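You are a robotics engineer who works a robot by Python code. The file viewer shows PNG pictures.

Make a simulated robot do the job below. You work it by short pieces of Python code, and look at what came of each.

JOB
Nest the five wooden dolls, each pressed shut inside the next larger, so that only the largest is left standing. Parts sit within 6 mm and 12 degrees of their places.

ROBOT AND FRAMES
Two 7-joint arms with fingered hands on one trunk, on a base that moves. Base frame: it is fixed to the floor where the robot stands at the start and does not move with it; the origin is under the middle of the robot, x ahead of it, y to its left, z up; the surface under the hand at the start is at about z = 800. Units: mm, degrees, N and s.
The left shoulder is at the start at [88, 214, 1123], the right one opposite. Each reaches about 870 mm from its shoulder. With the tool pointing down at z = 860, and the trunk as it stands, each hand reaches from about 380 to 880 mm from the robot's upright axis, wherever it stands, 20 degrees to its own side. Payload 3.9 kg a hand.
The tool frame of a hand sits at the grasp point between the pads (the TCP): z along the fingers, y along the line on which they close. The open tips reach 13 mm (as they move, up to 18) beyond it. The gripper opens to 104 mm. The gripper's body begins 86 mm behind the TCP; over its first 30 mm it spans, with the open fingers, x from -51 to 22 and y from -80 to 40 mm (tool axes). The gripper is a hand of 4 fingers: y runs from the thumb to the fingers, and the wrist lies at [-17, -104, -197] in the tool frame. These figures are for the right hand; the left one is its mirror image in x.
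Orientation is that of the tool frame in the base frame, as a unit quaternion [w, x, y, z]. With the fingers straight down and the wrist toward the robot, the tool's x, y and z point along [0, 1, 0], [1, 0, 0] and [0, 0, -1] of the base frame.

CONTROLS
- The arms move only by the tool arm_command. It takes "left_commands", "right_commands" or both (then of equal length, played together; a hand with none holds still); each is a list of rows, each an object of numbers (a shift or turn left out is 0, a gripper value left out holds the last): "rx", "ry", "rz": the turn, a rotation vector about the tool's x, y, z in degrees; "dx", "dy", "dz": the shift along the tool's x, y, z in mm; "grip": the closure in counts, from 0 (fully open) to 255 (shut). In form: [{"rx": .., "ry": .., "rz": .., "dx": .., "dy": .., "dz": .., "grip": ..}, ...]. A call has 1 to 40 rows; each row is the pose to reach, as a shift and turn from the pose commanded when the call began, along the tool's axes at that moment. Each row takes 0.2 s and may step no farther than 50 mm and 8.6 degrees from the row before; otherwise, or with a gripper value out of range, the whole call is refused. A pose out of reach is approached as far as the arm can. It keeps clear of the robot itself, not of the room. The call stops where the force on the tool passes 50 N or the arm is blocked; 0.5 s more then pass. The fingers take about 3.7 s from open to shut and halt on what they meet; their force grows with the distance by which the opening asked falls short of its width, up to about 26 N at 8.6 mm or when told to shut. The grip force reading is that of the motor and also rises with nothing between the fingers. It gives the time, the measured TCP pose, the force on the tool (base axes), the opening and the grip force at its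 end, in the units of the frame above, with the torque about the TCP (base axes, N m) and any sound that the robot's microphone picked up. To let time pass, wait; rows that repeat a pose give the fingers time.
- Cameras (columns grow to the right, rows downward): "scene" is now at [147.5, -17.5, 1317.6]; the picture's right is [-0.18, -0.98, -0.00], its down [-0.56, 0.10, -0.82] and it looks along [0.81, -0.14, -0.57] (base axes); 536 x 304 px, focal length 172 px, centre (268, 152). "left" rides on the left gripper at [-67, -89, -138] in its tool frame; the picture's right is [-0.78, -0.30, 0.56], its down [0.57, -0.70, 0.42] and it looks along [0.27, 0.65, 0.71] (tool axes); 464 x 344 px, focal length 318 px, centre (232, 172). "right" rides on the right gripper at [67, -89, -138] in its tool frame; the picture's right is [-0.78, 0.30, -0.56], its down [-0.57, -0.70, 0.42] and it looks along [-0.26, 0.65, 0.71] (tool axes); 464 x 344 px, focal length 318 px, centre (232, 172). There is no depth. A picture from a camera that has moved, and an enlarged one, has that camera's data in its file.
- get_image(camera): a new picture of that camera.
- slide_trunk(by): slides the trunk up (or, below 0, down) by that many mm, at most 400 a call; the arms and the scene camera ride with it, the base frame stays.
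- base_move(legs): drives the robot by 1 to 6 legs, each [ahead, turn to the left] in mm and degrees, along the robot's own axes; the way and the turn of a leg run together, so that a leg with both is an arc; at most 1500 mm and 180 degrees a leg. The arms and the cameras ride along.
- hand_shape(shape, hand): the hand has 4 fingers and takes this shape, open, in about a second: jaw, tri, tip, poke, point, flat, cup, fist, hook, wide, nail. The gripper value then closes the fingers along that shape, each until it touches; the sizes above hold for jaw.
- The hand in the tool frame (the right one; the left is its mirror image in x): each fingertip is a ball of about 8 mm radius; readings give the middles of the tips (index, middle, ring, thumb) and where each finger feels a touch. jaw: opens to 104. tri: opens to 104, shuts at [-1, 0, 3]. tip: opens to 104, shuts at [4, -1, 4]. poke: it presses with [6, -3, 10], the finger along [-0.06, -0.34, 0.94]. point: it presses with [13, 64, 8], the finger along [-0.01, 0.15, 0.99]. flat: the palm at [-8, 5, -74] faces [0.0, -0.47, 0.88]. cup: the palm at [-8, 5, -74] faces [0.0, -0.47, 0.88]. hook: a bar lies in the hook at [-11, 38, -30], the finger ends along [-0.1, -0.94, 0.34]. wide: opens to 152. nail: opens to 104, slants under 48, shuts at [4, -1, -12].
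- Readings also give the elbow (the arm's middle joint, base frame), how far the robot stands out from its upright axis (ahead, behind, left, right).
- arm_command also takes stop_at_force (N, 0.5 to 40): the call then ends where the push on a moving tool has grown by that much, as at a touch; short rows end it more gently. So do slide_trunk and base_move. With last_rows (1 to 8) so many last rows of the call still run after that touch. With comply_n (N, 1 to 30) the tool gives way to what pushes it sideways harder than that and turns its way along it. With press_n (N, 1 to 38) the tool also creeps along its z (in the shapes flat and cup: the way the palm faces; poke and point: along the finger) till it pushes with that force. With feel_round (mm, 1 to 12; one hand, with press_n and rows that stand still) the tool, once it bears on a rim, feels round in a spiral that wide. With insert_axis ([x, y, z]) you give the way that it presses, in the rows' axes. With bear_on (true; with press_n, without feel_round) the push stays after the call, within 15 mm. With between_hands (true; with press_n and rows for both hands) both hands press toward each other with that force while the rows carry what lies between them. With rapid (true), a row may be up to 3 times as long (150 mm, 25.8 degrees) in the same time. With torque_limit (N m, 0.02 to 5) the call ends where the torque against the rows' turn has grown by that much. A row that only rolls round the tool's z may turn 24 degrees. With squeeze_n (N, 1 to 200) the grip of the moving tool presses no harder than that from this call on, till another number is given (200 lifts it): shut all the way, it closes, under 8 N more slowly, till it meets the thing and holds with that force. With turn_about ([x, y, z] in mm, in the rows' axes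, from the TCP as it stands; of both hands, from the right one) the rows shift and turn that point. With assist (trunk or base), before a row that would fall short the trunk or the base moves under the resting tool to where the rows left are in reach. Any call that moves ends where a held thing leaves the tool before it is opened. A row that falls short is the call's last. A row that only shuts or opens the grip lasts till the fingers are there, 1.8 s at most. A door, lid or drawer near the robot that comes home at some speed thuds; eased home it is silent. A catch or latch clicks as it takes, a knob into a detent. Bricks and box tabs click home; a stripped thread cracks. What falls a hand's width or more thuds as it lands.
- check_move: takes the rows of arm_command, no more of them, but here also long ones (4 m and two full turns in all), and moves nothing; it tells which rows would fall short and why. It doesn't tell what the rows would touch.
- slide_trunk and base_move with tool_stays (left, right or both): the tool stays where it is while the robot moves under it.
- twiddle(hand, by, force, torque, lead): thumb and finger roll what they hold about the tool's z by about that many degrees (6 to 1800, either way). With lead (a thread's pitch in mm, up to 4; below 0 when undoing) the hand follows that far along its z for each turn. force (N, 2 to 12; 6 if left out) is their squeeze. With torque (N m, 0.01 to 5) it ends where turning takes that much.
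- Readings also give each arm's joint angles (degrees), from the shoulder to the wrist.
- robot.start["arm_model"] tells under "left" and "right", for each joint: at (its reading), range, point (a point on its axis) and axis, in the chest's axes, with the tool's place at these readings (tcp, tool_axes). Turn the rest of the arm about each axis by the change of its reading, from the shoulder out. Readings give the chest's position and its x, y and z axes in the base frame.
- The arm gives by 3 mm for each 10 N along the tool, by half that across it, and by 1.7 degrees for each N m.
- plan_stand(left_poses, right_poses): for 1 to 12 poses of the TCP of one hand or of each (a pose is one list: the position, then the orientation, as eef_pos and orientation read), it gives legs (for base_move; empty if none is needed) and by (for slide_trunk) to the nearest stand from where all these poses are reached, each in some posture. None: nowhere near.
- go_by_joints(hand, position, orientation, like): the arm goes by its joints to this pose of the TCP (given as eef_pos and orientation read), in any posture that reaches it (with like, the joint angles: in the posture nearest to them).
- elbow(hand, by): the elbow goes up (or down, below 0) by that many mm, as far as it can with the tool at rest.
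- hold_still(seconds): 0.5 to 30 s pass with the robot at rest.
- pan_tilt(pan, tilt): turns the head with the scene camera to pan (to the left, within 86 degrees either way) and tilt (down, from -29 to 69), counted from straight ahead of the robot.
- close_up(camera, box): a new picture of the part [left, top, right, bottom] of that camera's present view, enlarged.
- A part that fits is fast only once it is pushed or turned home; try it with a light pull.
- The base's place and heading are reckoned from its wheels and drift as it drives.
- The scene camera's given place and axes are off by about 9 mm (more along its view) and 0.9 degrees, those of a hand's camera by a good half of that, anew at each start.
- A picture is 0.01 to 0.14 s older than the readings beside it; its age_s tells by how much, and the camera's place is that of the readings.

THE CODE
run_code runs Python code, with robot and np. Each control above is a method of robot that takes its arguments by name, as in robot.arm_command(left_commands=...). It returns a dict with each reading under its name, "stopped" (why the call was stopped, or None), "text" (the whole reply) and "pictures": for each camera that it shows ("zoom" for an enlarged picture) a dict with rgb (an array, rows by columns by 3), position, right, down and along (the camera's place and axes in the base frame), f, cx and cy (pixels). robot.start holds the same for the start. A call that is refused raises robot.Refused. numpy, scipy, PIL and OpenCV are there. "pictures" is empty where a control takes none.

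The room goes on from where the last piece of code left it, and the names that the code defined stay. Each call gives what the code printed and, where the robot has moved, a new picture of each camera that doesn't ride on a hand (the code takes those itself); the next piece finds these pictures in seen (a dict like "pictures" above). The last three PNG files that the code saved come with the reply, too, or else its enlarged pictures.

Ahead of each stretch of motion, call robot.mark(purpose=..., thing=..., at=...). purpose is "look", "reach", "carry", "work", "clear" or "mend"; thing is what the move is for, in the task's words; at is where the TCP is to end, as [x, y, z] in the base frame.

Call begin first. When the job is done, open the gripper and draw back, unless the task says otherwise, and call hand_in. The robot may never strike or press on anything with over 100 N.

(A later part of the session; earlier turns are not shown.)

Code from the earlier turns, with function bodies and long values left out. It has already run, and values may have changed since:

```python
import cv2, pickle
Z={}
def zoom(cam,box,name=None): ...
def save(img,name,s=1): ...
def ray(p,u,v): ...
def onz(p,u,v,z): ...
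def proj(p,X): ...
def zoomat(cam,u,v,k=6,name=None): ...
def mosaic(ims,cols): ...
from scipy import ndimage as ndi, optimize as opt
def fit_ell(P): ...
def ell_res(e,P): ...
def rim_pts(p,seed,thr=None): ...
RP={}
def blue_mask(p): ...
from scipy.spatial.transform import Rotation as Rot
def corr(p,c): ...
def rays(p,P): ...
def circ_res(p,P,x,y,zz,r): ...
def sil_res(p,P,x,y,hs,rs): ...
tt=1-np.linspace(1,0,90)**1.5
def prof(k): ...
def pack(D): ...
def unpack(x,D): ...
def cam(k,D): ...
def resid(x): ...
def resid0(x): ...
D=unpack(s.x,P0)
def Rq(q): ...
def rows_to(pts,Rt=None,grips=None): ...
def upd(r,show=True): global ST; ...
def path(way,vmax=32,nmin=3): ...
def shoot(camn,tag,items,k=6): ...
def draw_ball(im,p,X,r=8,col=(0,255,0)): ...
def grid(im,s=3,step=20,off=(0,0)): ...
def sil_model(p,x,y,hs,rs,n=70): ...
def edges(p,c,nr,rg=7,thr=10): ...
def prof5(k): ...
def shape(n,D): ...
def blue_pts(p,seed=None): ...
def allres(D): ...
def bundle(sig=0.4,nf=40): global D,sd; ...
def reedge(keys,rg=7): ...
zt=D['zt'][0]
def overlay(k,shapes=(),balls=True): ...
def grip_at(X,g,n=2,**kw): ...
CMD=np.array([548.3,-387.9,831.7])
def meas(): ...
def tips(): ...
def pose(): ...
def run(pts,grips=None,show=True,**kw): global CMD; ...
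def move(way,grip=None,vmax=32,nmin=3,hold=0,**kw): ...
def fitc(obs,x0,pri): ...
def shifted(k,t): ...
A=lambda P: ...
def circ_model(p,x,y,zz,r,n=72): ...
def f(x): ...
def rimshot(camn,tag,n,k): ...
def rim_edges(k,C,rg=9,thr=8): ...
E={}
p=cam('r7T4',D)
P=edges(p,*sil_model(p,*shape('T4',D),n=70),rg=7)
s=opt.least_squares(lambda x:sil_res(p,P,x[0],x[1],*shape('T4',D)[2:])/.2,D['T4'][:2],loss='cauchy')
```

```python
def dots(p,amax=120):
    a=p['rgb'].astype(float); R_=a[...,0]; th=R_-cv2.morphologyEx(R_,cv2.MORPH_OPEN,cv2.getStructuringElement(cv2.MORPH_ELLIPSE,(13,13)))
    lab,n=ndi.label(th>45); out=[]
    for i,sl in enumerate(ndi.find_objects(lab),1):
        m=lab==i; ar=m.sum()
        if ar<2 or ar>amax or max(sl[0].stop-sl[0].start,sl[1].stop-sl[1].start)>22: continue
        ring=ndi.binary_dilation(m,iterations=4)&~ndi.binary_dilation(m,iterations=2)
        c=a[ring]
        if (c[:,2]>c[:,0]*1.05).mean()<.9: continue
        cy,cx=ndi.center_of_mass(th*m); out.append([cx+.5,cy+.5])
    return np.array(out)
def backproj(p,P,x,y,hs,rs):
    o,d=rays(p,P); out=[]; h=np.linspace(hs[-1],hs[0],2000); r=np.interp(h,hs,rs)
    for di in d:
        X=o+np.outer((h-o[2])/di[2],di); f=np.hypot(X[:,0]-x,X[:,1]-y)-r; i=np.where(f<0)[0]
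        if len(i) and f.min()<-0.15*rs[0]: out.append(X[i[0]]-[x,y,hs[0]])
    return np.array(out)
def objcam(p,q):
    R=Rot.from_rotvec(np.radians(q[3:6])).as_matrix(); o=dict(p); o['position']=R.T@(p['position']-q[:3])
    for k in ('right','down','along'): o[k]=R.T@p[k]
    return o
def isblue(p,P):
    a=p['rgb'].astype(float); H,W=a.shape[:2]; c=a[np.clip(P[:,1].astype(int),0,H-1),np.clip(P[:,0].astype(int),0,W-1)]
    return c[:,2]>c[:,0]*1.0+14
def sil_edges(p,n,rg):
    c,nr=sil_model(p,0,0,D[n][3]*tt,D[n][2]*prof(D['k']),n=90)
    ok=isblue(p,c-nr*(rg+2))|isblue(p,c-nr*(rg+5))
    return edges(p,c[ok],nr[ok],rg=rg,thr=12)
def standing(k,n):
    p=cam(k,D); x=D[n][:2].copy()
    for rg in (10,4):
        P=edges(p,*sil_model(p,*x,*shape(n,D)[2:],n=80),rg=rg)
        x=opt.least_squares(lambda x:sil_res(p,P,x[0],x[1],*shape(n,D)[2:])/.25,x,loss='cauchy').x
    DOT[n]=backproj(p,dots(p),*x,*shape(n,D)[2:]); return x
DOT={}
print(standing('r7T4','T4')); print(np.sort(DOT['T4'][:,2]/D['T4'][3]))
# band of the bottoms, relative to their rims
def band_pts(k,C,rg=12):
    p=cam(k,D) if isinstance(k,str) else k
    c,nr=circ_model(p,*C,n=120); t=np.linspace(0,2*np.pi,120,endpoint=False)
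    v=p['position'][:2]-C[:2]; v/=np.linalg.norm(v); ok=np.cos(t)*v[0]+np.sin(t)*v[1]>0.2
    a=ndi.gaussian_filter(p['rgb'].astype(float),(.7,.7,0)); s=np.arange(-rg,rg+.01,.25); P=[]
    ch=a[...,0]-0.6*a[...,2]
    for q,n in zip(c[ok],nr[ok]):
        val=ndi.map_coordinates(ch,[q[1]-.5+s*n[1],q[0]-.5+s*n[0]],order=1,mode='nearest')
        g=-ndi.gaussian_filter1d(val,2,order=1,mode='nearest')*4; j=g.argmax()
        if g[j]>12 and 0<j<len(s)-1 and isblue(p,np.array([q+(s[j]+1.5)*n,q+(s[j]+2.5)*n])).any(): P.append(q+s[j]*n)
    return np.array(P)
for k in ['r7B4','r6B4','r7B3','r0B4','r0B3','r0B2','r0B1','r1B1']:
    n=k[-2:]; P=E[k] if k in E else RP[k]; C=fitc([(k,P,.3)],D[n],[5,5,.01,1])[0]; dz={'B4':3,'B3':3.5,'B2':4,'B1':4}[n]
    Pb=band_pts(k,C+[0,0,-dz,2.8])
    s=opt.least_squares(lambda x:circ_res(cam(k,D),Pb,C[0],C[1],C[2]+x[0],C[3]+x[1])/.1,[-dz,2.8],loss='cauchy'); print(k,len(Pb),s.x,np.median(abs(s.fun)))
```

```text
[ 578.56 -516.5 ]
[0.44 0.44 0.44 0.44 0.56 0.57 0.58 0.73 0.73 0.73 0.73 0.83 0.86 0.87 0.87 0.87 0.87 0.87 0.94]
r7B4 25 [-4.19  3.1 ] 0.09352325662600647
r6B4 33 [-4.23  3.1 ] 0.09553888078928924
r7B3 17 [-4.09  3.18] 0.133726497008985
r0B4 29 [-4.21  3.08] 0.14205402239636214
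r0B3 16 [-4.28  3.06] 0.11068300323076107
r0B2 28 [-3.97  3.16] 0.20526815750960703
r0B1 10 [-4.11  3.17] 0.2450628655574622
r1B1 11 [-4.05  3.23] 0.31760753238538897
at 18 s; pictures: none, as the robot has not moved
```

```python
def heldfit(kr,ks,n,b,q0,tpri=(0,0,0),show=True,zs=1.5):
    x=np.r_[q0,tpri].astype(float); q0=np.array(q0,float)
    hs,rs=D[n][3]*tt,D[n][2]*prof(D['k']); Pd=dots(Z[kr]); Cb=None if b is None else D[b]+[0,0,-4.2,3.12]
    # coarse: dots
    if len(Pd):
        u=proj(objcam(shifted(kr,x[6:9]),x[:6]),DOT[n]); best=(1e9,0,0)
        for du in np.arange(-24,24.1,1):
            for dv in np.arange(-24,24.1,1):
                c=np.minimum(np.linalg.norm(Pd[:,None]-(u+[du,dv])[None],axis=2).min(1),5).sum()+0.02*np.hypot(du,dv)
                if c<best[0]: best=(c,du,dv)
        p=shifted(kr,x[6:9]); zc=x[2]+.65*D[n][3]; c=proj(p,[x[0],x[1],zc]); x[:2]=onz(p,c[0]+best[1],c[1]+best[2],zc)[:2]
    for it,rg in enumerate((9,5,3)):
        pr=shifted(kr,x[6:9]); Er=sil_edges(objcam(pr,x[:6]),n,rg); Es=sil_edges(objcam(cam(ks,D),x[:6]),n,(4,3,2)[it]) if ks else None
        if b:
            Pb=band_pts(pr,Cb,(14,8,5)[it])
        u=proj(objcam(pr,x[:6]),DOT[n]); dd=np.linalg.norm(Pd[:,None]-u[None],axis=2); j=dd.argmin(1); ok=dd.min(1)<(6,4,3)[it]
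        def f(x):
            pr=shifted(kr,x[6:9]); po=objcam(pr,x[:6]); R=[sil_res(po,Er,0,0,hs,rs)/.2,(proj(po,DOT[n][j[ok]])-Pd[ok]).ravel()/.6]
            if ks and len(Es): R.append(sil_res(objcam(cam(ks,D),x[:6]),Es,0,0,hs,rs)/.35)
            if b and len(Pb): R.append(circ_res(pr,Pb,*Cb)/.15)
            R=[np.sign(r)*np.sqrt(np.log1p(r*r)) for r in R]
            return np.concatenate(R+[(x[6:9]-tpri)/[1,1,.6],(x[3:6]-q0[3:])/[6,6,15],[(x[2]-x[8]-q0[2])/zs]])
        s=opt.least_squares(f,x); x=s.x
    sdv=np.sqrt(np.diag(np.linalg.pinv(s.jac.T@s.jac)))
    print('pose',x[:6],'cam shift',x[6:],'\n sd',sdv,'n',len(Er),None if Es is None else len(Es),ok.sum(),len(Pd),len(Pb) if b else 0,'cost',round(s.cost,1))
    if b: print('offset from',b,x[:3]-D[b][:3])
    if show:
        ims=[]
        for k,p in ((kr,shifted(kr,x[6:9])),)+(((ks,cam(ks,D)),) if ks else ()):
            im=cv2.resize(p['rgb'],None,fx=2,fy=2,interpolation=cv2.INTER_CUBIC); po=objcam(p,x[:6])
            for u,v in np.r_[sil_model(po,0,0,hs,rs)[0],proj(po,DOT[n])]*2: cv2.circle(im,(int(u),int(v)),1,(255,0,0),-1)
            if b:
                for C in (Cb,D[b]):
                    for u,v in circ_model(p,*C,n=40)[0]*2: cv2.circle(im,(int(u),int(v)),1,(0,255,0),-1)
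            ims.append(im if k==kr else np.ascontiguousarray(im[:,236:836]))
        save(np.concatenate([np.pad(i,((0,688-i.shape[0]),(0,0),(0,0))) for i in ims],1),'fit.png')
    return x
x=heldfit('r9T4','s9T4','T4','B4',[552.5,-459,837.4,0,0,0])
```

```text
pose [ 550.28 -459.42  837.03   -0.05    2.06  -18.37] cam shift [-0.56  0.15 -0.41] 
 sd [0.15 0.12 0.23 0.24 0.46 0.66 0.21 0.16 0.45] n 33 47 7 9 33 cost 19.4
offset from B4 [-1.2  -0.38  8.88]
at 18 s; pictures: fit.png
```

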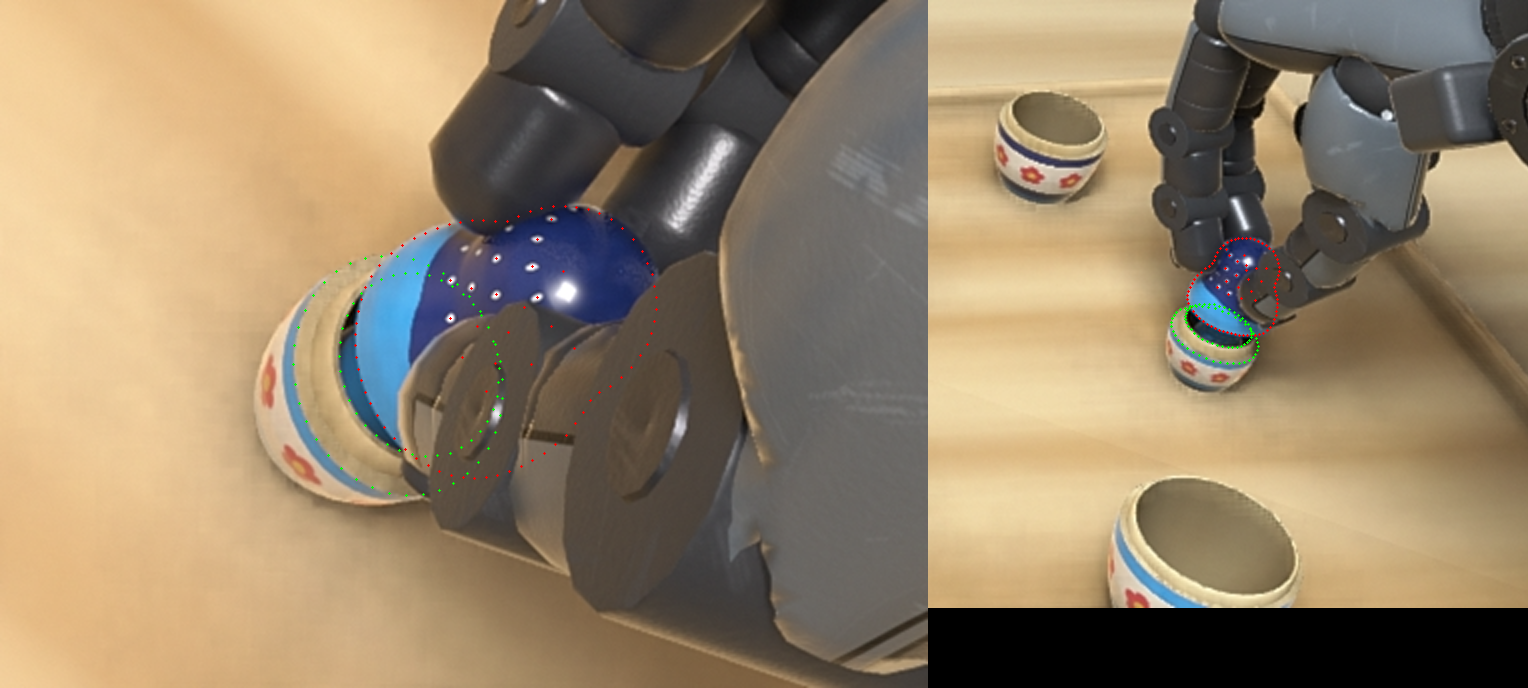

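```python
r=move([CMD+[1.2,.4,-8.3]],vmax=6)
shoot('right','r10',dict(T4=[*D['B4'][:2],832,3]))
shoot('scene','s10',dict(T4=[*D['B4'][:2],832,6]))
x=heldfit('r10T4','s10T4','T4','B4',[551.5,-459,828.7,0,2,0])
```

```text
t: 19.0
right_eef_pos: [553.2, -456.3, 849.9]
right_orientation: [0.0, 0.707, 0.707, 0.0]
right_contact_force: [0.5, 0.2, -0.2]
right_ft_torque: [-0.01, 0.03, -0.01]
right_width: 9.9
right_finger_force: 12.1
right_fingertips: [[8.5, 9.3, 3.9], [-10.8, 13.3, 2.6], [-30.1, -5.0, -63.8], [-0.1, -13.4, 1.5]]
right_touch: [[3.9, 7.0, 4.2], [-7.6, 9.7, 4.3], -, [-0.7, -7.9, 3.8]]
right_joint angles: [0.1, 69.9, 1.5, 110.0, 59.1, -63.1, 20.5]
right joints allow a turn about the tool's z of: [150.0, -180.0]
CMD [ 552.2 -455.9  850.7] err [ 1.  -0.4 -0.8]
pose [ 551.97 -458.65  829.13    0.65    1.8     5.48] cam shift [0.37 0.45 0.1 ] 
 sd [0.16 0.12 0.22 0.28 0.48 0.96 0.22 0.16 0.46] n 33 48 4 9 33 cost 17.3
offset from B4 [0.49 0.38 0.98]
at 19 s; pictures: scene, fit.png
```

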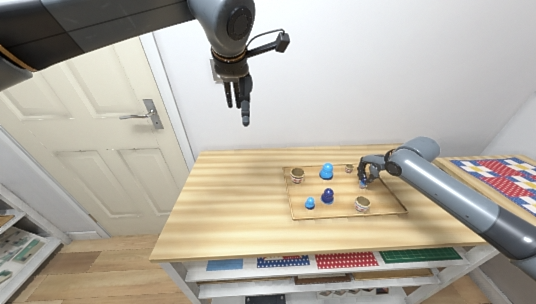

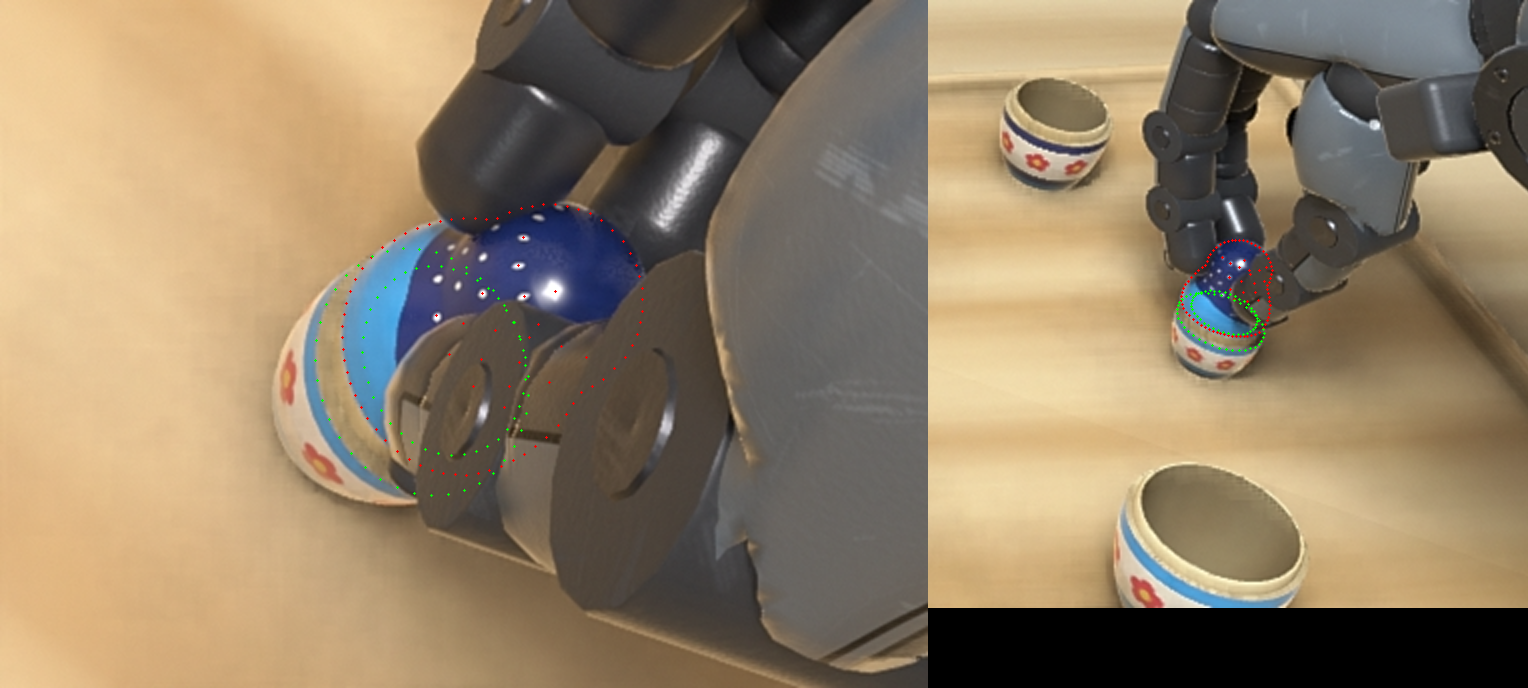

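```python
robot.mark(purpose='work',thing='press the second smallest doll shut',at=[551.9,-456.1,844])
r=move([CMD+[-.3,-.2,-8.5]],vmax=2.2,hold=2,stop_at_force=15)
shoot('right','r11',dict(T4=[*D['B4'][:2],828,3]))
shoot('scene','s11',dict(T4=[*D['B4'][:2],828,6]))
x=heldfit('r11T4','s11T4','T4','B4',[551.5,-459,824.5,0,0,0])
def pair(a,b,name='m1.png'):
    i1=cv2.resize(Z[a]['rgb'],None,fx=2,fy=2,interpolation=cv2.INTER_CUBIC); i2=cv2.resize(Z[b]['rgb'][66:238,188:348],None,fx=4,fy=4,interpolation=cv2.INTER_CUBIC)
    save(np.concatenate([i1,i2],1),name)
pair('r11T4','s11T4')
```

```text
t: 20.8
right_eef_pos: [552.5, -454.8, 844.2]
right_orientation: [0.001, 0.707, 0.707, 0.002]
right_contact_force: [-0.7, 0.1, 5.6]
right_mean force: [0.24, -0.63, 5.18]
right_ft_torque: [-0.04, -0.02, 0.03]
right_width: 10.0
right_finger_force: 12.4
right_fingertips: [[8.5, 9.3, 3.9], [-10.8, 13.3, 2.6], [-30.1, -5.0, -63.8], [0.5, -13.7, 2.8]]
right_touch: [[3.9, 7.3, 3.9], [-6.8, 9.0, 6.1], -, [-0.6, -7.8, 2.9]]
right_joint angles: [-0.1, 69.4, 1.0, 109.8, 58.5, -62.4, 20.5]
right joints allow a turn about the tool's z of: [150.0, -180.0]
CMD [ 551.9 -456.1  842.2] err [0.6 1.3 2. ]
pose [ 551.39 -457.29  826.3     2.32    0.4   -15.13] cam shift [-0.24 -0.86  0.54] 
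 sd [0.19 0.16 0.24 0.34 0.58 0.78 0.26 0.18 0.48] n 24 45 7 9 25 cost 30.0
offset from B4 [-0.09  1.74 -1.85]
at 21 s; pictures: scene, fit.png, m1.png
```

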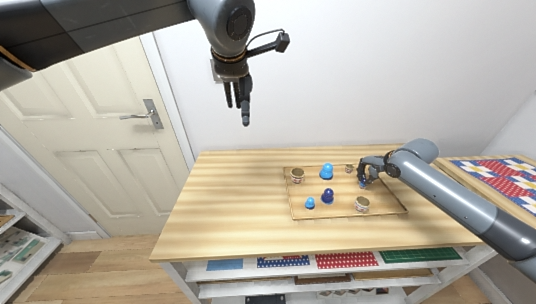

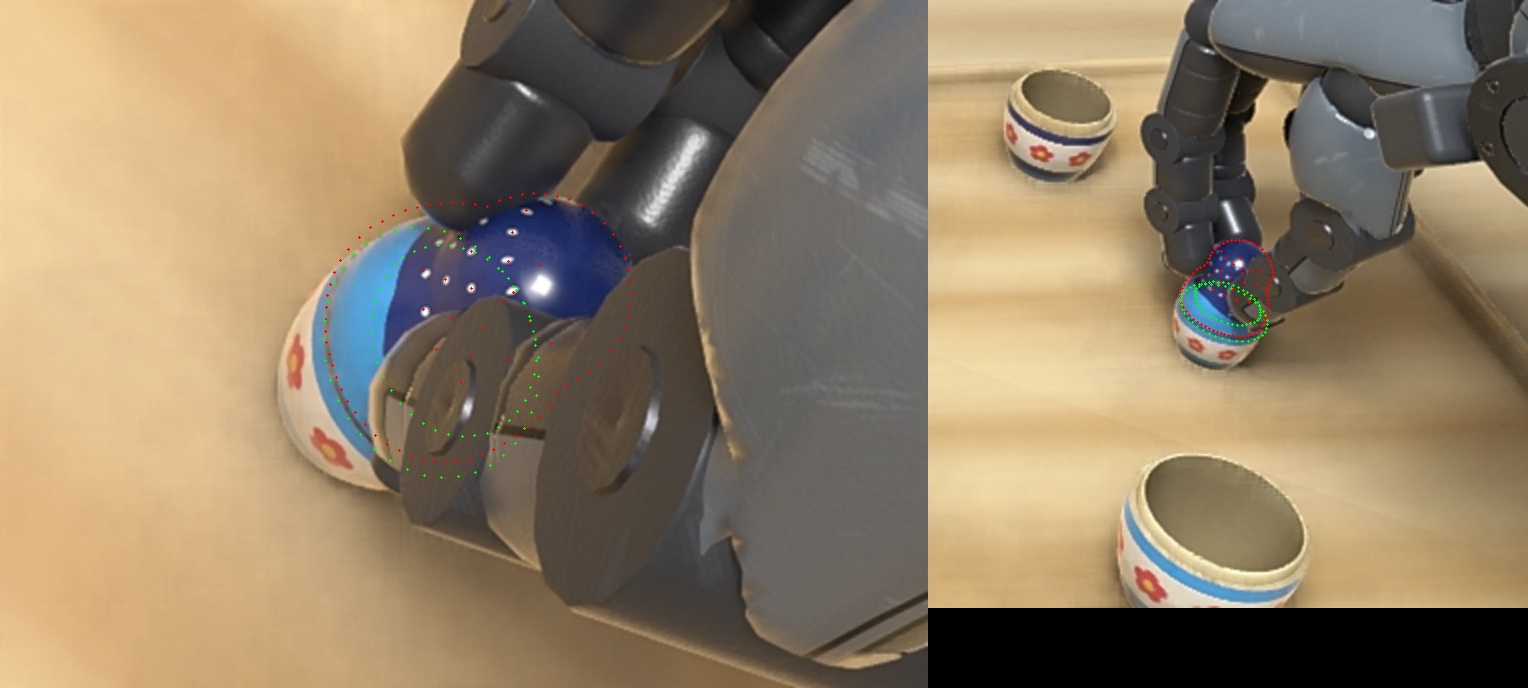

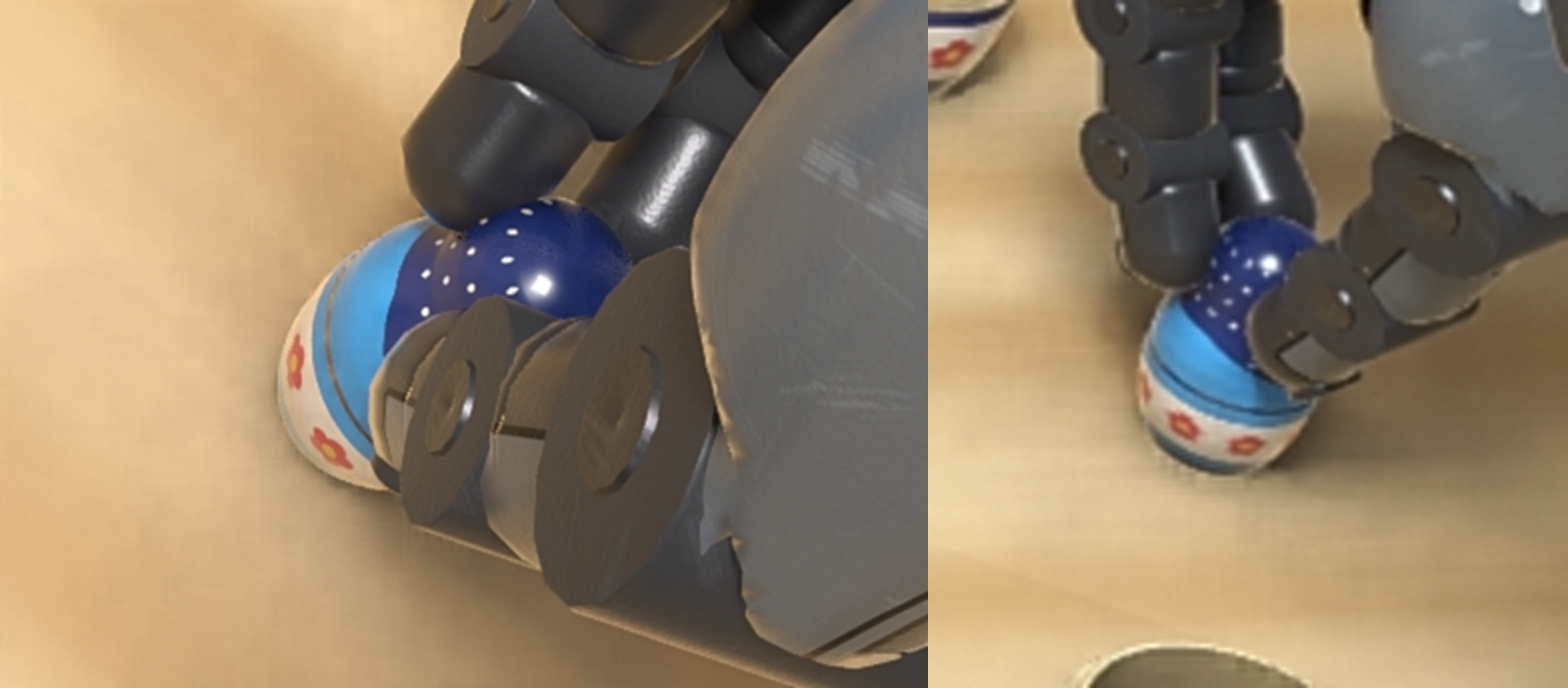

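```python
r=move([CMD+[0,0,-4.5]],vmax=1.8,hold=2,stop_at_force=15)
shoot('right','r12',dict(T4=[*D['B4'][:2],828,3]))
shoot('scene','s12',dict(T4=[*D['B4'][:2],828,6]))
pair('r12T4','s12T4')
```

```text
t: 22.2
right_eef_pos: [553.9, -455.1, 843.4]
right_orientation: [0.003, 0.707, 0.708, 0.002]
right_contact_force: [0.7, 0.1, 8.8]
right_mean force: [0.6, 0.31, 9.56]
right_ft_torque: [0.0, -0.06, 0.02]
right_width: 10.4
right_finger_force: 11.7
right_fingertips: [[8.5, 9.3, 3.9], [-10.8, 13.3, 2.6], [-30.1, -5.0, -63.8], [0.5, -14.8, 2.4]]
right_touch: [[4.2, 5.6, 4.3], [-7.2, 10.6, 6.4], -, [-0.9, -8.2, 2.8]]
right_joint angles: [-0.1, 69.2, 0.8, 109.6, 58.1, -62.0, 20.4]
right joints allow a turn about the tool's z of: [150.0, -180.0]
heard: snap
CMD [ 551.9 -456.1  837.7] err [2.  1.  5.7]
at 22 s; pictures: scene, m1.png
```

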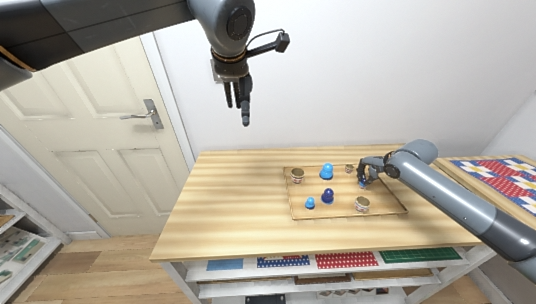

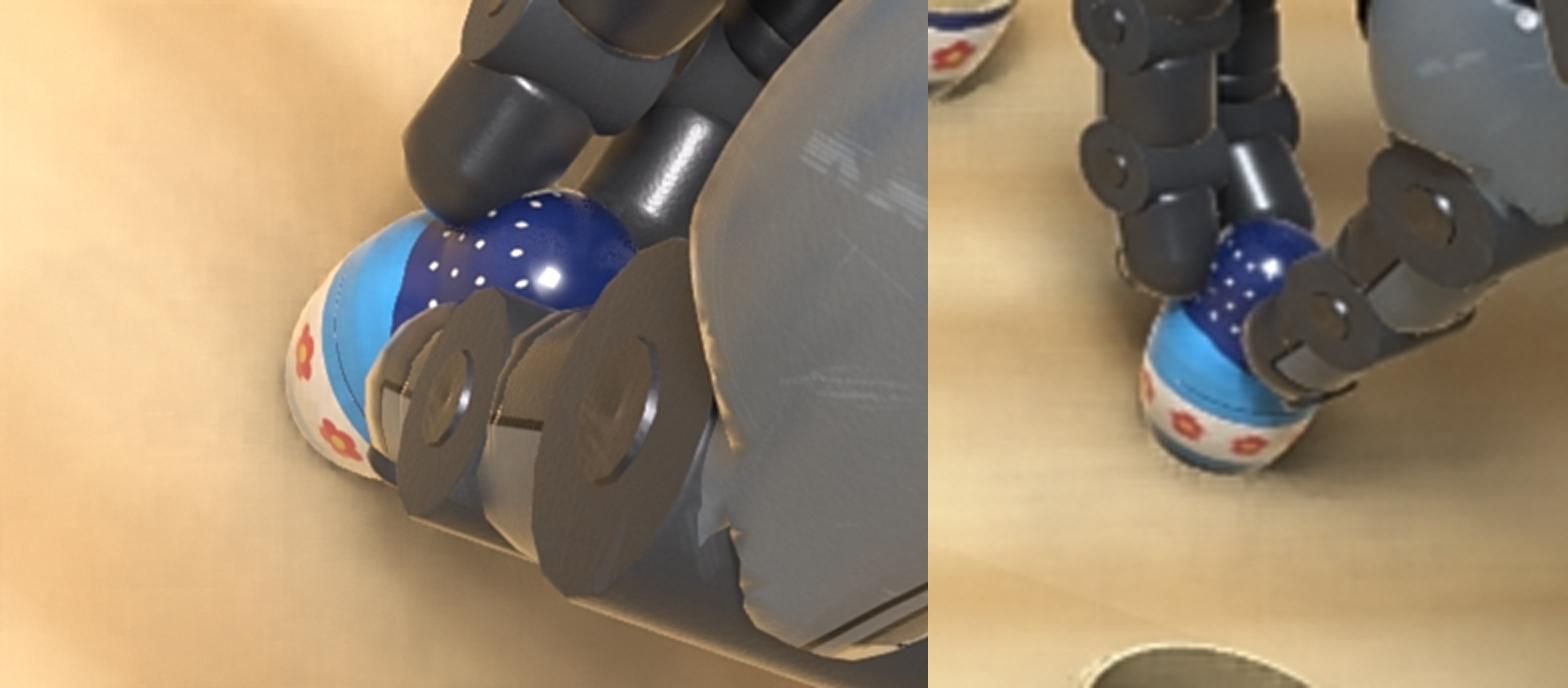

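```python
robot.mark(purpose='carry',thing='second smallest doll',at=[648.8,-456,848])
r=move([[552,-456,893],[648.8,-456,893],[648.8,-456,879]],vmax=22)
shoot('right','r13',dict(T4=[*D['B3'][:2],852,2.6]))
shoot('scene','s13',dict(T4=[*D['B3'][:2],850,6]))
x=heldfit('r13T4','s13T4','T4','B3',[648.6,-458.7,meas()[0][2]-19.4,0,0,-17])
pair('r13T4','s13T4')
```

```text
t: 24.7
right_eef_pos: [649.0, -455.9, 879.5]
right_orientation: [0.0, 0.707, 0.707, -0.001]
right_contact_force: [0.3, -0.4, -0.2]
right_ft_torque: [0.02, -0.02, 0.01]
right_width: 10.2
right_finger_force: 12.0
right_fingertips: [[8.5, 9.3, 3.9], [-10.8, 13.3, 2.6], [-30.1, -5.0, -63.8], [0.5, -14.8, 2.4]]
right_touch: [[4.1, 5.7, 4.1], [-7.7, 8.9, 4.4], -, [-0.7, -7.9, 3.1]]
right_joint angles: [28.4, 64.6, -15.0, 89.2, 59.4, -67.0, 15.2]
right joints allow a turn about the tool's z of: [130.0, -70.0]
CMD [ 648.8 -456.   879. ] err [0.2 0.1 0.5]
pose [ 644.93 -455.48  858.8     2.27    4.93  -21.92] cam shift [-1.5   1.18 -0.92] 
 sd [0.85 0.72 0.86 0.43 0.79 1.19 0.55 0.54 0.5 ] n 36 47 5 11 0 cost 27.1
offset from B3 [-3.64  3.23 22.45]
at 25 s; pictures: scene, fit.png, m1.png
```

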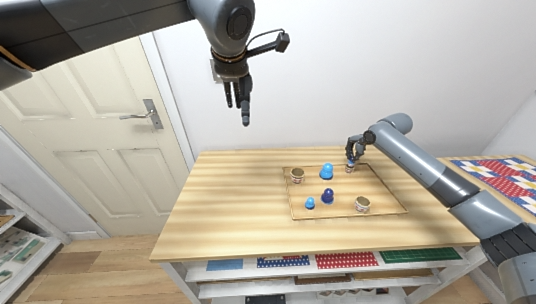

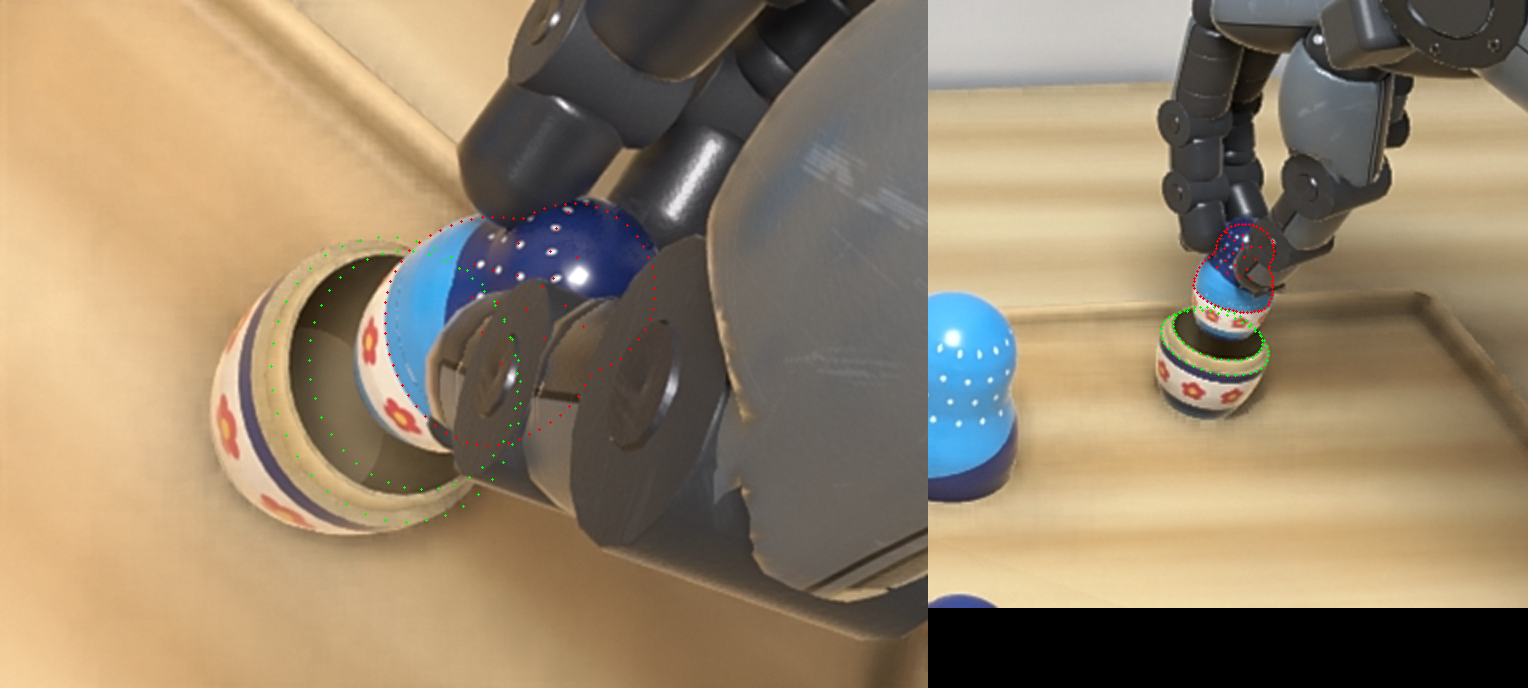

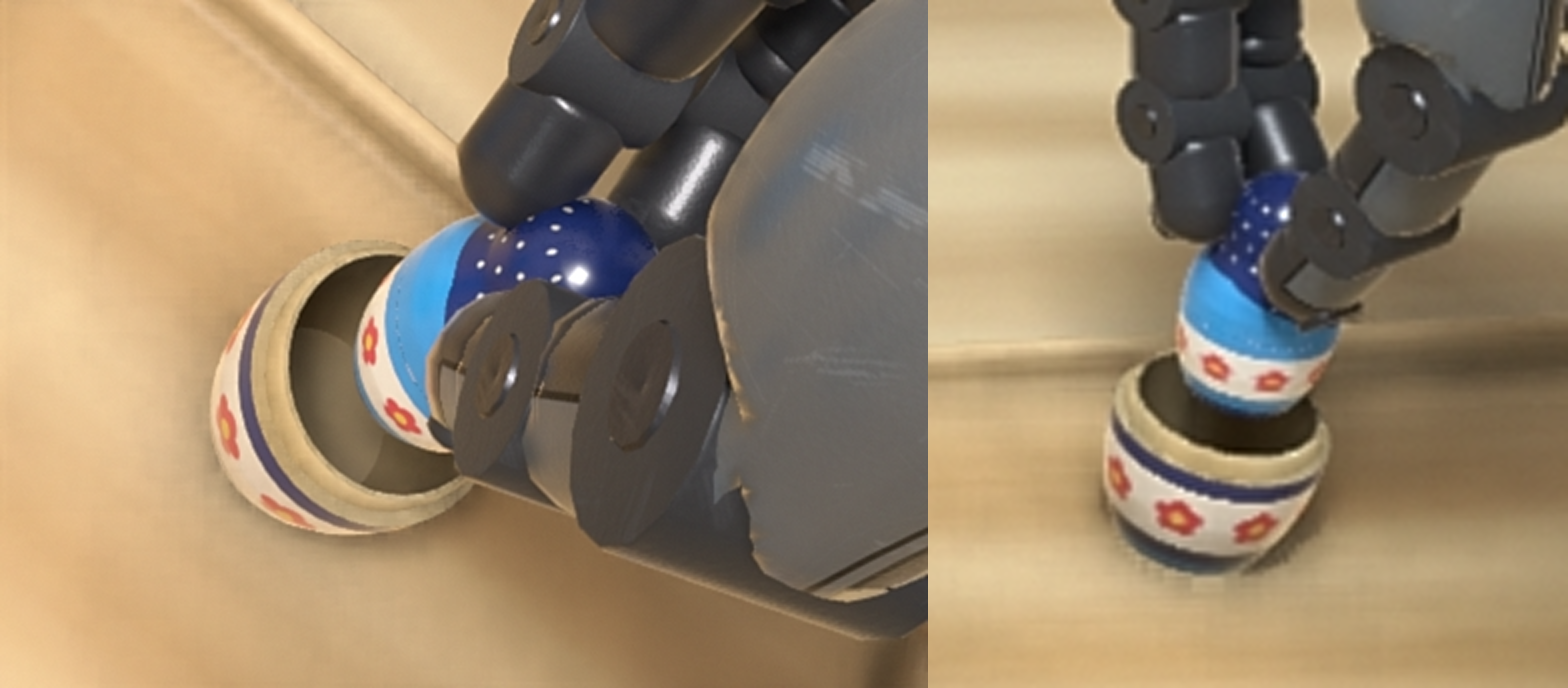

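```python
def circ_edges(p,C,rg,sign,front=0.15,thr=8):
    c,nr=circ_model(p,*C,n=120); t=np.linspace(0,2*np.pi,120,endpoint=False)
    v=p['position'][:2]-C[:2]; v/=np.linalg.norm(v); ok=np.cos(t)*v[0]+np.sin(t)*v[1]>front
    a=ndi.gaussian_filter(p['rgb'].astype(float),(.7,.7,0)); s=np.arange(-rg,rg+.01,.25); P=[]; H,W=a.shape[:2]
    for q,n in zip(c[ok],nr[ok]):
        val=ndi.map_coordinates(a[...,0],[q[1]-.5+s*n[1],q[0]-.5+s*n[0]],order=1,mode='nearest')
        g=sign*ndi.gaussian_filter1d(val,2,order=1,mode='nearest')*4; j=g.argmax()
        w=q+(s[j]+sign*1.5)*n
        if not(0<w[0]<W-1 and 0<w[1]<H-1): continue
        col=a[int(w[1]),int(w[0])]
        if g[j]>thr and 0<j<len(s)-1 and col[0]>col[2]+8 and col[0]>125: P.append(q+s[j]*n)
    return np.array(P).reshape(-1,2)
BAND={}
for k in ['r7B4','r6B4','r7B3','r0B2','r1B1']:
    n=k[-2:]; P=E[k] if k in E else RP[k]; C=fitc([(k,P,.3)],D[n],[5,5,.01,1])[0]; dz=4.2+.15*(C[2]-4.2-806)
    Pb=circ_edges(cam(k,D),C+[0,0,-dz,3.1],6,1)
    s=opt.least_squares(lambda x:circ_res(cam(k,D),Pb,C[0],C[1],C[2]+x[0],C[3]+x[1])/.1,[-dz,2.8],loss='cauchy'); print(k,len(Pb),s.x,np.median(abs(s.fun))); BAND['T'+n[1]]=-s.x[0]-4.2
def tshape(n,closed):
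    hs,rs=D[n][3]*tt,D[n][2]*prof(D['k'])*1.008
    if closed: hs,rs=np.r_[np.linspace(-BAND[n],-.3,6),hs],np.r_[np.full(6,rs[0]),rs]
    return hs,rs
def heldfit(kr,ks,n,b,q0,closed=False,tpri=(0,0,0),zs=1.0):
    x=np.r_[q0,tpri].astype(float); q0=np.array(q0,float)
    hs,rs=tshape(n,closed); Pd=dots(Z[kr]); Cb=D[b]+[0,0,-4.2,3.12]; Cl=Cb-[0,0,BAND['T'+b[1]],0]
    def sile(p,rg):
        c,nr=sil_model(p,0,0,hs,rs,n=90); ok=isblue(p,c-nr*(rg+2))|isblue(p,c-nr*(rg+5))|isblue(p,c-nr*(rg+10))
        return edges(p,c[ok],nr[ok],rg=rg,thr=12)
    rob=lambda R:[np.sign(r)*np.sqrt(np.log1p(r*r)) for r in R]
    for rg in (10,5,3):
        pr=shifted(kr,x[6:9]); CE=[(circ_edges(pr,Cb,rg,-1),Cb),(circ_edges(pr,Cl,rg,1),Cl)]
        if closed: CE.append((circ_edges(pr,D[b],rg,1,-.1),D[b]))
        x[6:9]=opt.least_squares(lambda t:np.concatenate(rob([circ_res(shifted(kr,t),P,*C)/(.05*rg) for P,C in CE])+[(t-tpri)/[1,1,.3]]),x[6:9]).x
    u=proj(objcam(shifted(kr,x[6:9]),x[:6]),DOT[n]); best=(1e9,0,0)
    for du in np.arange(-20,20.1,1):
        for dv in np.arange(-20,20.1,1):
            c=np.minimum(np.linalg.norm(Pd[:,None]-(u+[du,dv])[None],axis=2).min(1),5).sum()+0.1*np.hypot(du,dv)
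            if c<best[0]: best=(c,du,dv)
    p=shifted(kr,x[6:9]); zc=x[2]+.65*D[n][3]; c=proj(p,[x[0],x[1],zc]); x[:2]=onz(p,c[0]+best[1],c[1]+best[2],zc)[:2]
    for it,rg in enumerate((9,5,3)):
        pr=shifted(kr,x[6:9]); Er=sile(objcam(pr,x[:6]),rg); Es=sile(objcam(cam(ks,D),x[:6]),(4,3,2)[it])
        u=proj(objcam(pr,x[:6]),DOT[n]); dd=np.linalg.norm(Pd[:,None]-u[None],axis=2); j=dd.argmin(1); ok=dd.min(1)<(6,4,3)[it]
        def f(x):
            pr=shifted(kr,x[6:9]); po=objcam(pr,x[:6]); R=[sil_res(po,Er,0,0,hs,rs)/.2,(proj(po,DOT[n][j[ok]])-Pd[ok]).ravel()/.6]
            if len(Es): R.append(sil_res(objcam(cam(ks,D),x[:6]),Es,0,0,hs,rs)/.35)
            R+=[circ_res(pr,P,*C)/.2 for P,C in CE]
            return np.concatenate(rob(R)+[(x[6:9]-tpri)/[1,1,.6],(x[3:6]-q0[3:])/[6,6,15],[(x[2]-x[8]-q0[2])/zs]])
        s=opt.least_squares(f,x); x=s.x
    sdv=np.sqrt(np.diag(np.linalg.pinv(s.jac.T@s.jac)))
    print('pose',x[:6],'cam shift',x[6:],'\n sd',sdv,'n',len(Er),len(Es),ok.sum(),len(Pd),[len(P) for P,C in CE],'cost',round(s.cost,1))
    print('offset from',b,x[:3]-D[b][:3])
    ims=[]
    for k,p in ((kr,shifted(kr,x[6:9])),(ks,cam(ks,D))):
        im=cv2.resize(p['rgb'],None,fx=2,fy=2,interpolation=cv2.INTER_CUBIC); po=objcam(p,x[:6])
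        for u,v in np.r_[sil_model(po,0,0,hs,rs)[0],proj(po,DOT[n])]*2: cv2.circle(im,(int(u),int(v)),1,(255,0,0),-1)
        for C in (Cb,D[b]):
            for u,v in circ_model(p,*C,n=40)[0]*2: cv2.circle(im,(int(u),int(v)),1,(0,255,0),-1)
        ims.append(im if k==kr else np.ascontiguousarray(im[:,236:836]))
    save(np.concatenate([np.pad(i,((0,688-i.shape[0]),(0,0),(0,0))) for i in ims],1),'fit.png')
    return x
x=heldfit('r13T4','s13T4','T4','B3',[648.6,-458.7,meas()[0][2]-19.4,0,0,-17],True)
```

```text
r7B4 39 [-6.98  3.05] 0.09294010575222522
r6B4 41 [-6.89  3.07] 0.12168032661044356
r7B3 54 [-8.12  3.06] 0.09352593837454345
r0B2 42 [-9.98  2.91] 0.3086460039694551
r1B1 51 [-10.65   2.98] 0.3481346510113272
pose [ 648.67 -458.94  858.78    0.04    2.01  -18.06] cam shift [-0.02 -0.67 -0.1 ] 
 sd [0.15 0.1  0.21 0.23 0.45 0.8  0.13 0.1  0.32] n 36 50 6 11 [50, 46, 64] cost 31.7
offset from B3 [ 0.1  -0.23 22.43]
at 25 s; pictures: fit.png
```

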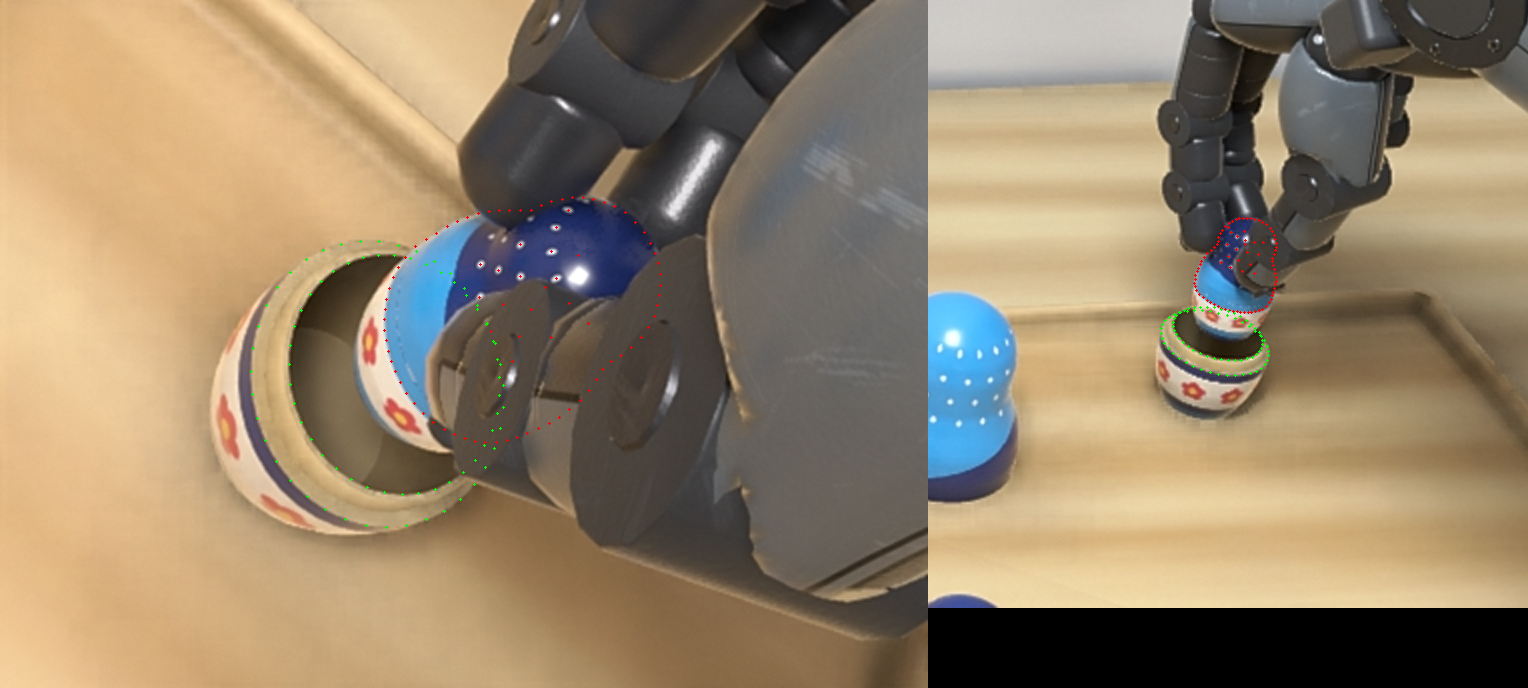

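```python
BAND['T2']=5.3
r=move([[648.9,-455.9,848.6]],vmax=8,stop_at_force=3)
shoot('right','r14',dict(T4=[*D['B3'][:3],2.6]))
robot.mark(purpose='clear',thing='second smallest doll',at=[648.9,-455.9,890])
r=run([CMD],[150])
shoot('right','r15',dict(T4=[*D['B3'][:3],2.6]))
shoot('scene','s15',dict(T4=[*D['B3'][:3],6]))
save(Z['r14T4']['rgb'],'m2.png',1.5);pair('r15T4','s15T4')
```

```text
t: 26.6
right_eef_pos: [647.9, -455.4, 847.8]
right_orientation: [0.0, 0.707, 0.707, 0.0]
right_contact_force: [0.3, 0.3, 0.4]
right_ft_torque: [-0.05, 0.03, 0.01]
right_width: 10.2
right_finger_force: 11.9
right_fingertips: [[8.5, 9.3, 3.9], [-10.8, 13.3, 2.6], [-30.1, -5.0, -63.8], [0.5, -14.8, 2.4]]
right_touch: [[3.4, 6.2, 3.6], [-8.1, 8.7, 4.1], -, [-1.2, -7.4, 3.2]]
right_joint angles: [26.3, 62.9, -16.1, 88.3, 57.5, -63.8, 15.0]
right joints allow a turn about the tool's z of: [130.0, -70.0]
CMD [ 648.9 -455.9  848.6] err [-1.   0.5 -0.8]
t: 28.1
right_eef_pos: [648.0, -455.1, 847.6]
right_orientation: [0.0, 0.707, 0.707, 0.0]
right_contact_force: [-0.2, -0.5, -0.5]
right_mean force: [0.09, -0.04, 0.11]
right_ft_torque: [-0.02, 0.02, -0.01]
right_width: 42.4
right_finger_force: 0.0
right_fingertips: [[9.5, 28.9, 4.3], [-11.1, 29.1, 3.3], [-29.6, -6.9, -55.3], [0.3, -30.6, 2.3]]
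right_joint angles: [26.3, 62.9, -16.1, 88.3, 57.5, -63.8, 15.1]
right joints allow a turn about the tool's z of: [130.0, -70.0]
CMD [ 648.9 -455.9  848.6] err [-0.9  0.8 -1. ]
at 28 s; pictures: scene, m2.png, m1.png
```

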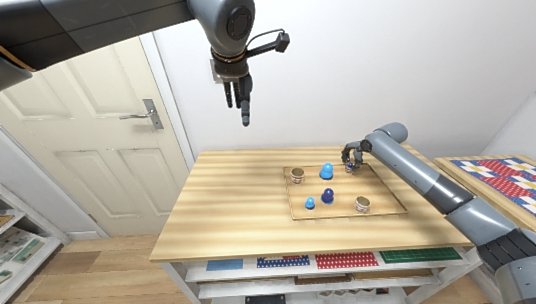

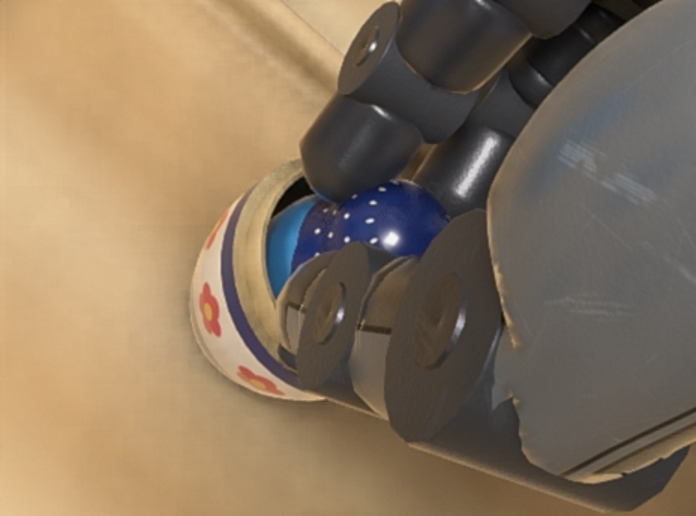

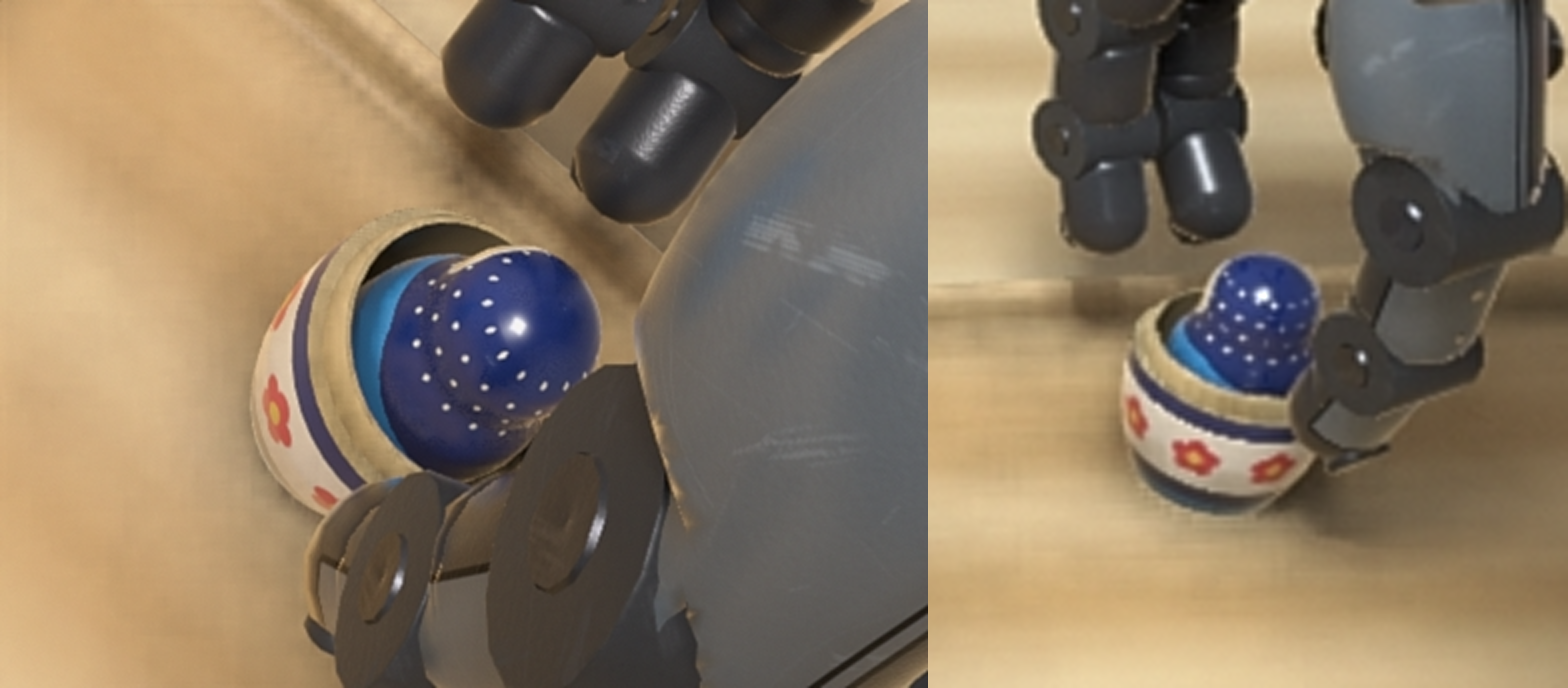

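```python
robot.mark(purpose='reach',thing='top half of the middle doll',at=[508.2,-221.9,833.5])
r=move([[648.9,-455.9,912],[508.2,-221.9,908],[508.2,-221.9,833.5]],vmax=34)
shoot('right','r16',dict(T3=[*D['T3'][:2],zt+20,2.6]))
shoot('scene','s16',dict(T3=[*D['T3'][:2],zt+20,6],B3=[*D['B3'][:3],6]))
xy=standing('r16T3','T3');print(xy, xy-meas()[0][:2],len(DOT['T3']))
pair('r16T3','s16T3');save(Z['r16FF']['rgb'],'r.png',2)
```

```text
t: 32.0
right_eef_pos: [508.0, -223.5, 833.6]
right_orientation: [0.0, 0.707, 0.707, -0.001]
right_contact_force: [0.2, 0.4, -0.4]
right_ft_torque: [-0.03, 0.0, 0.01]
right_width: 42.6
right_finger_force: 0.1
right_fingertips: [[9.5, 28.9, 4.3], [-11.1, 29.1, 3.3], [-28.9, -7.7, -54.5], [0.3, -30.6, 2.3]]
right_joint angles: [13.3, 62.4, -27.9, 134.2, 31.3, -77.9, 56.4]
right joints allow a turn about the tool's z of: [50.0, -230.0]
CMD [ 508.2 -221.9  833.5] err [-0.2 -1.6  0.1]
[ 510.49 -224.59] [ 2.49 -1.09] 25
at 32 s; pictures: scene, m1.png, r.png
```

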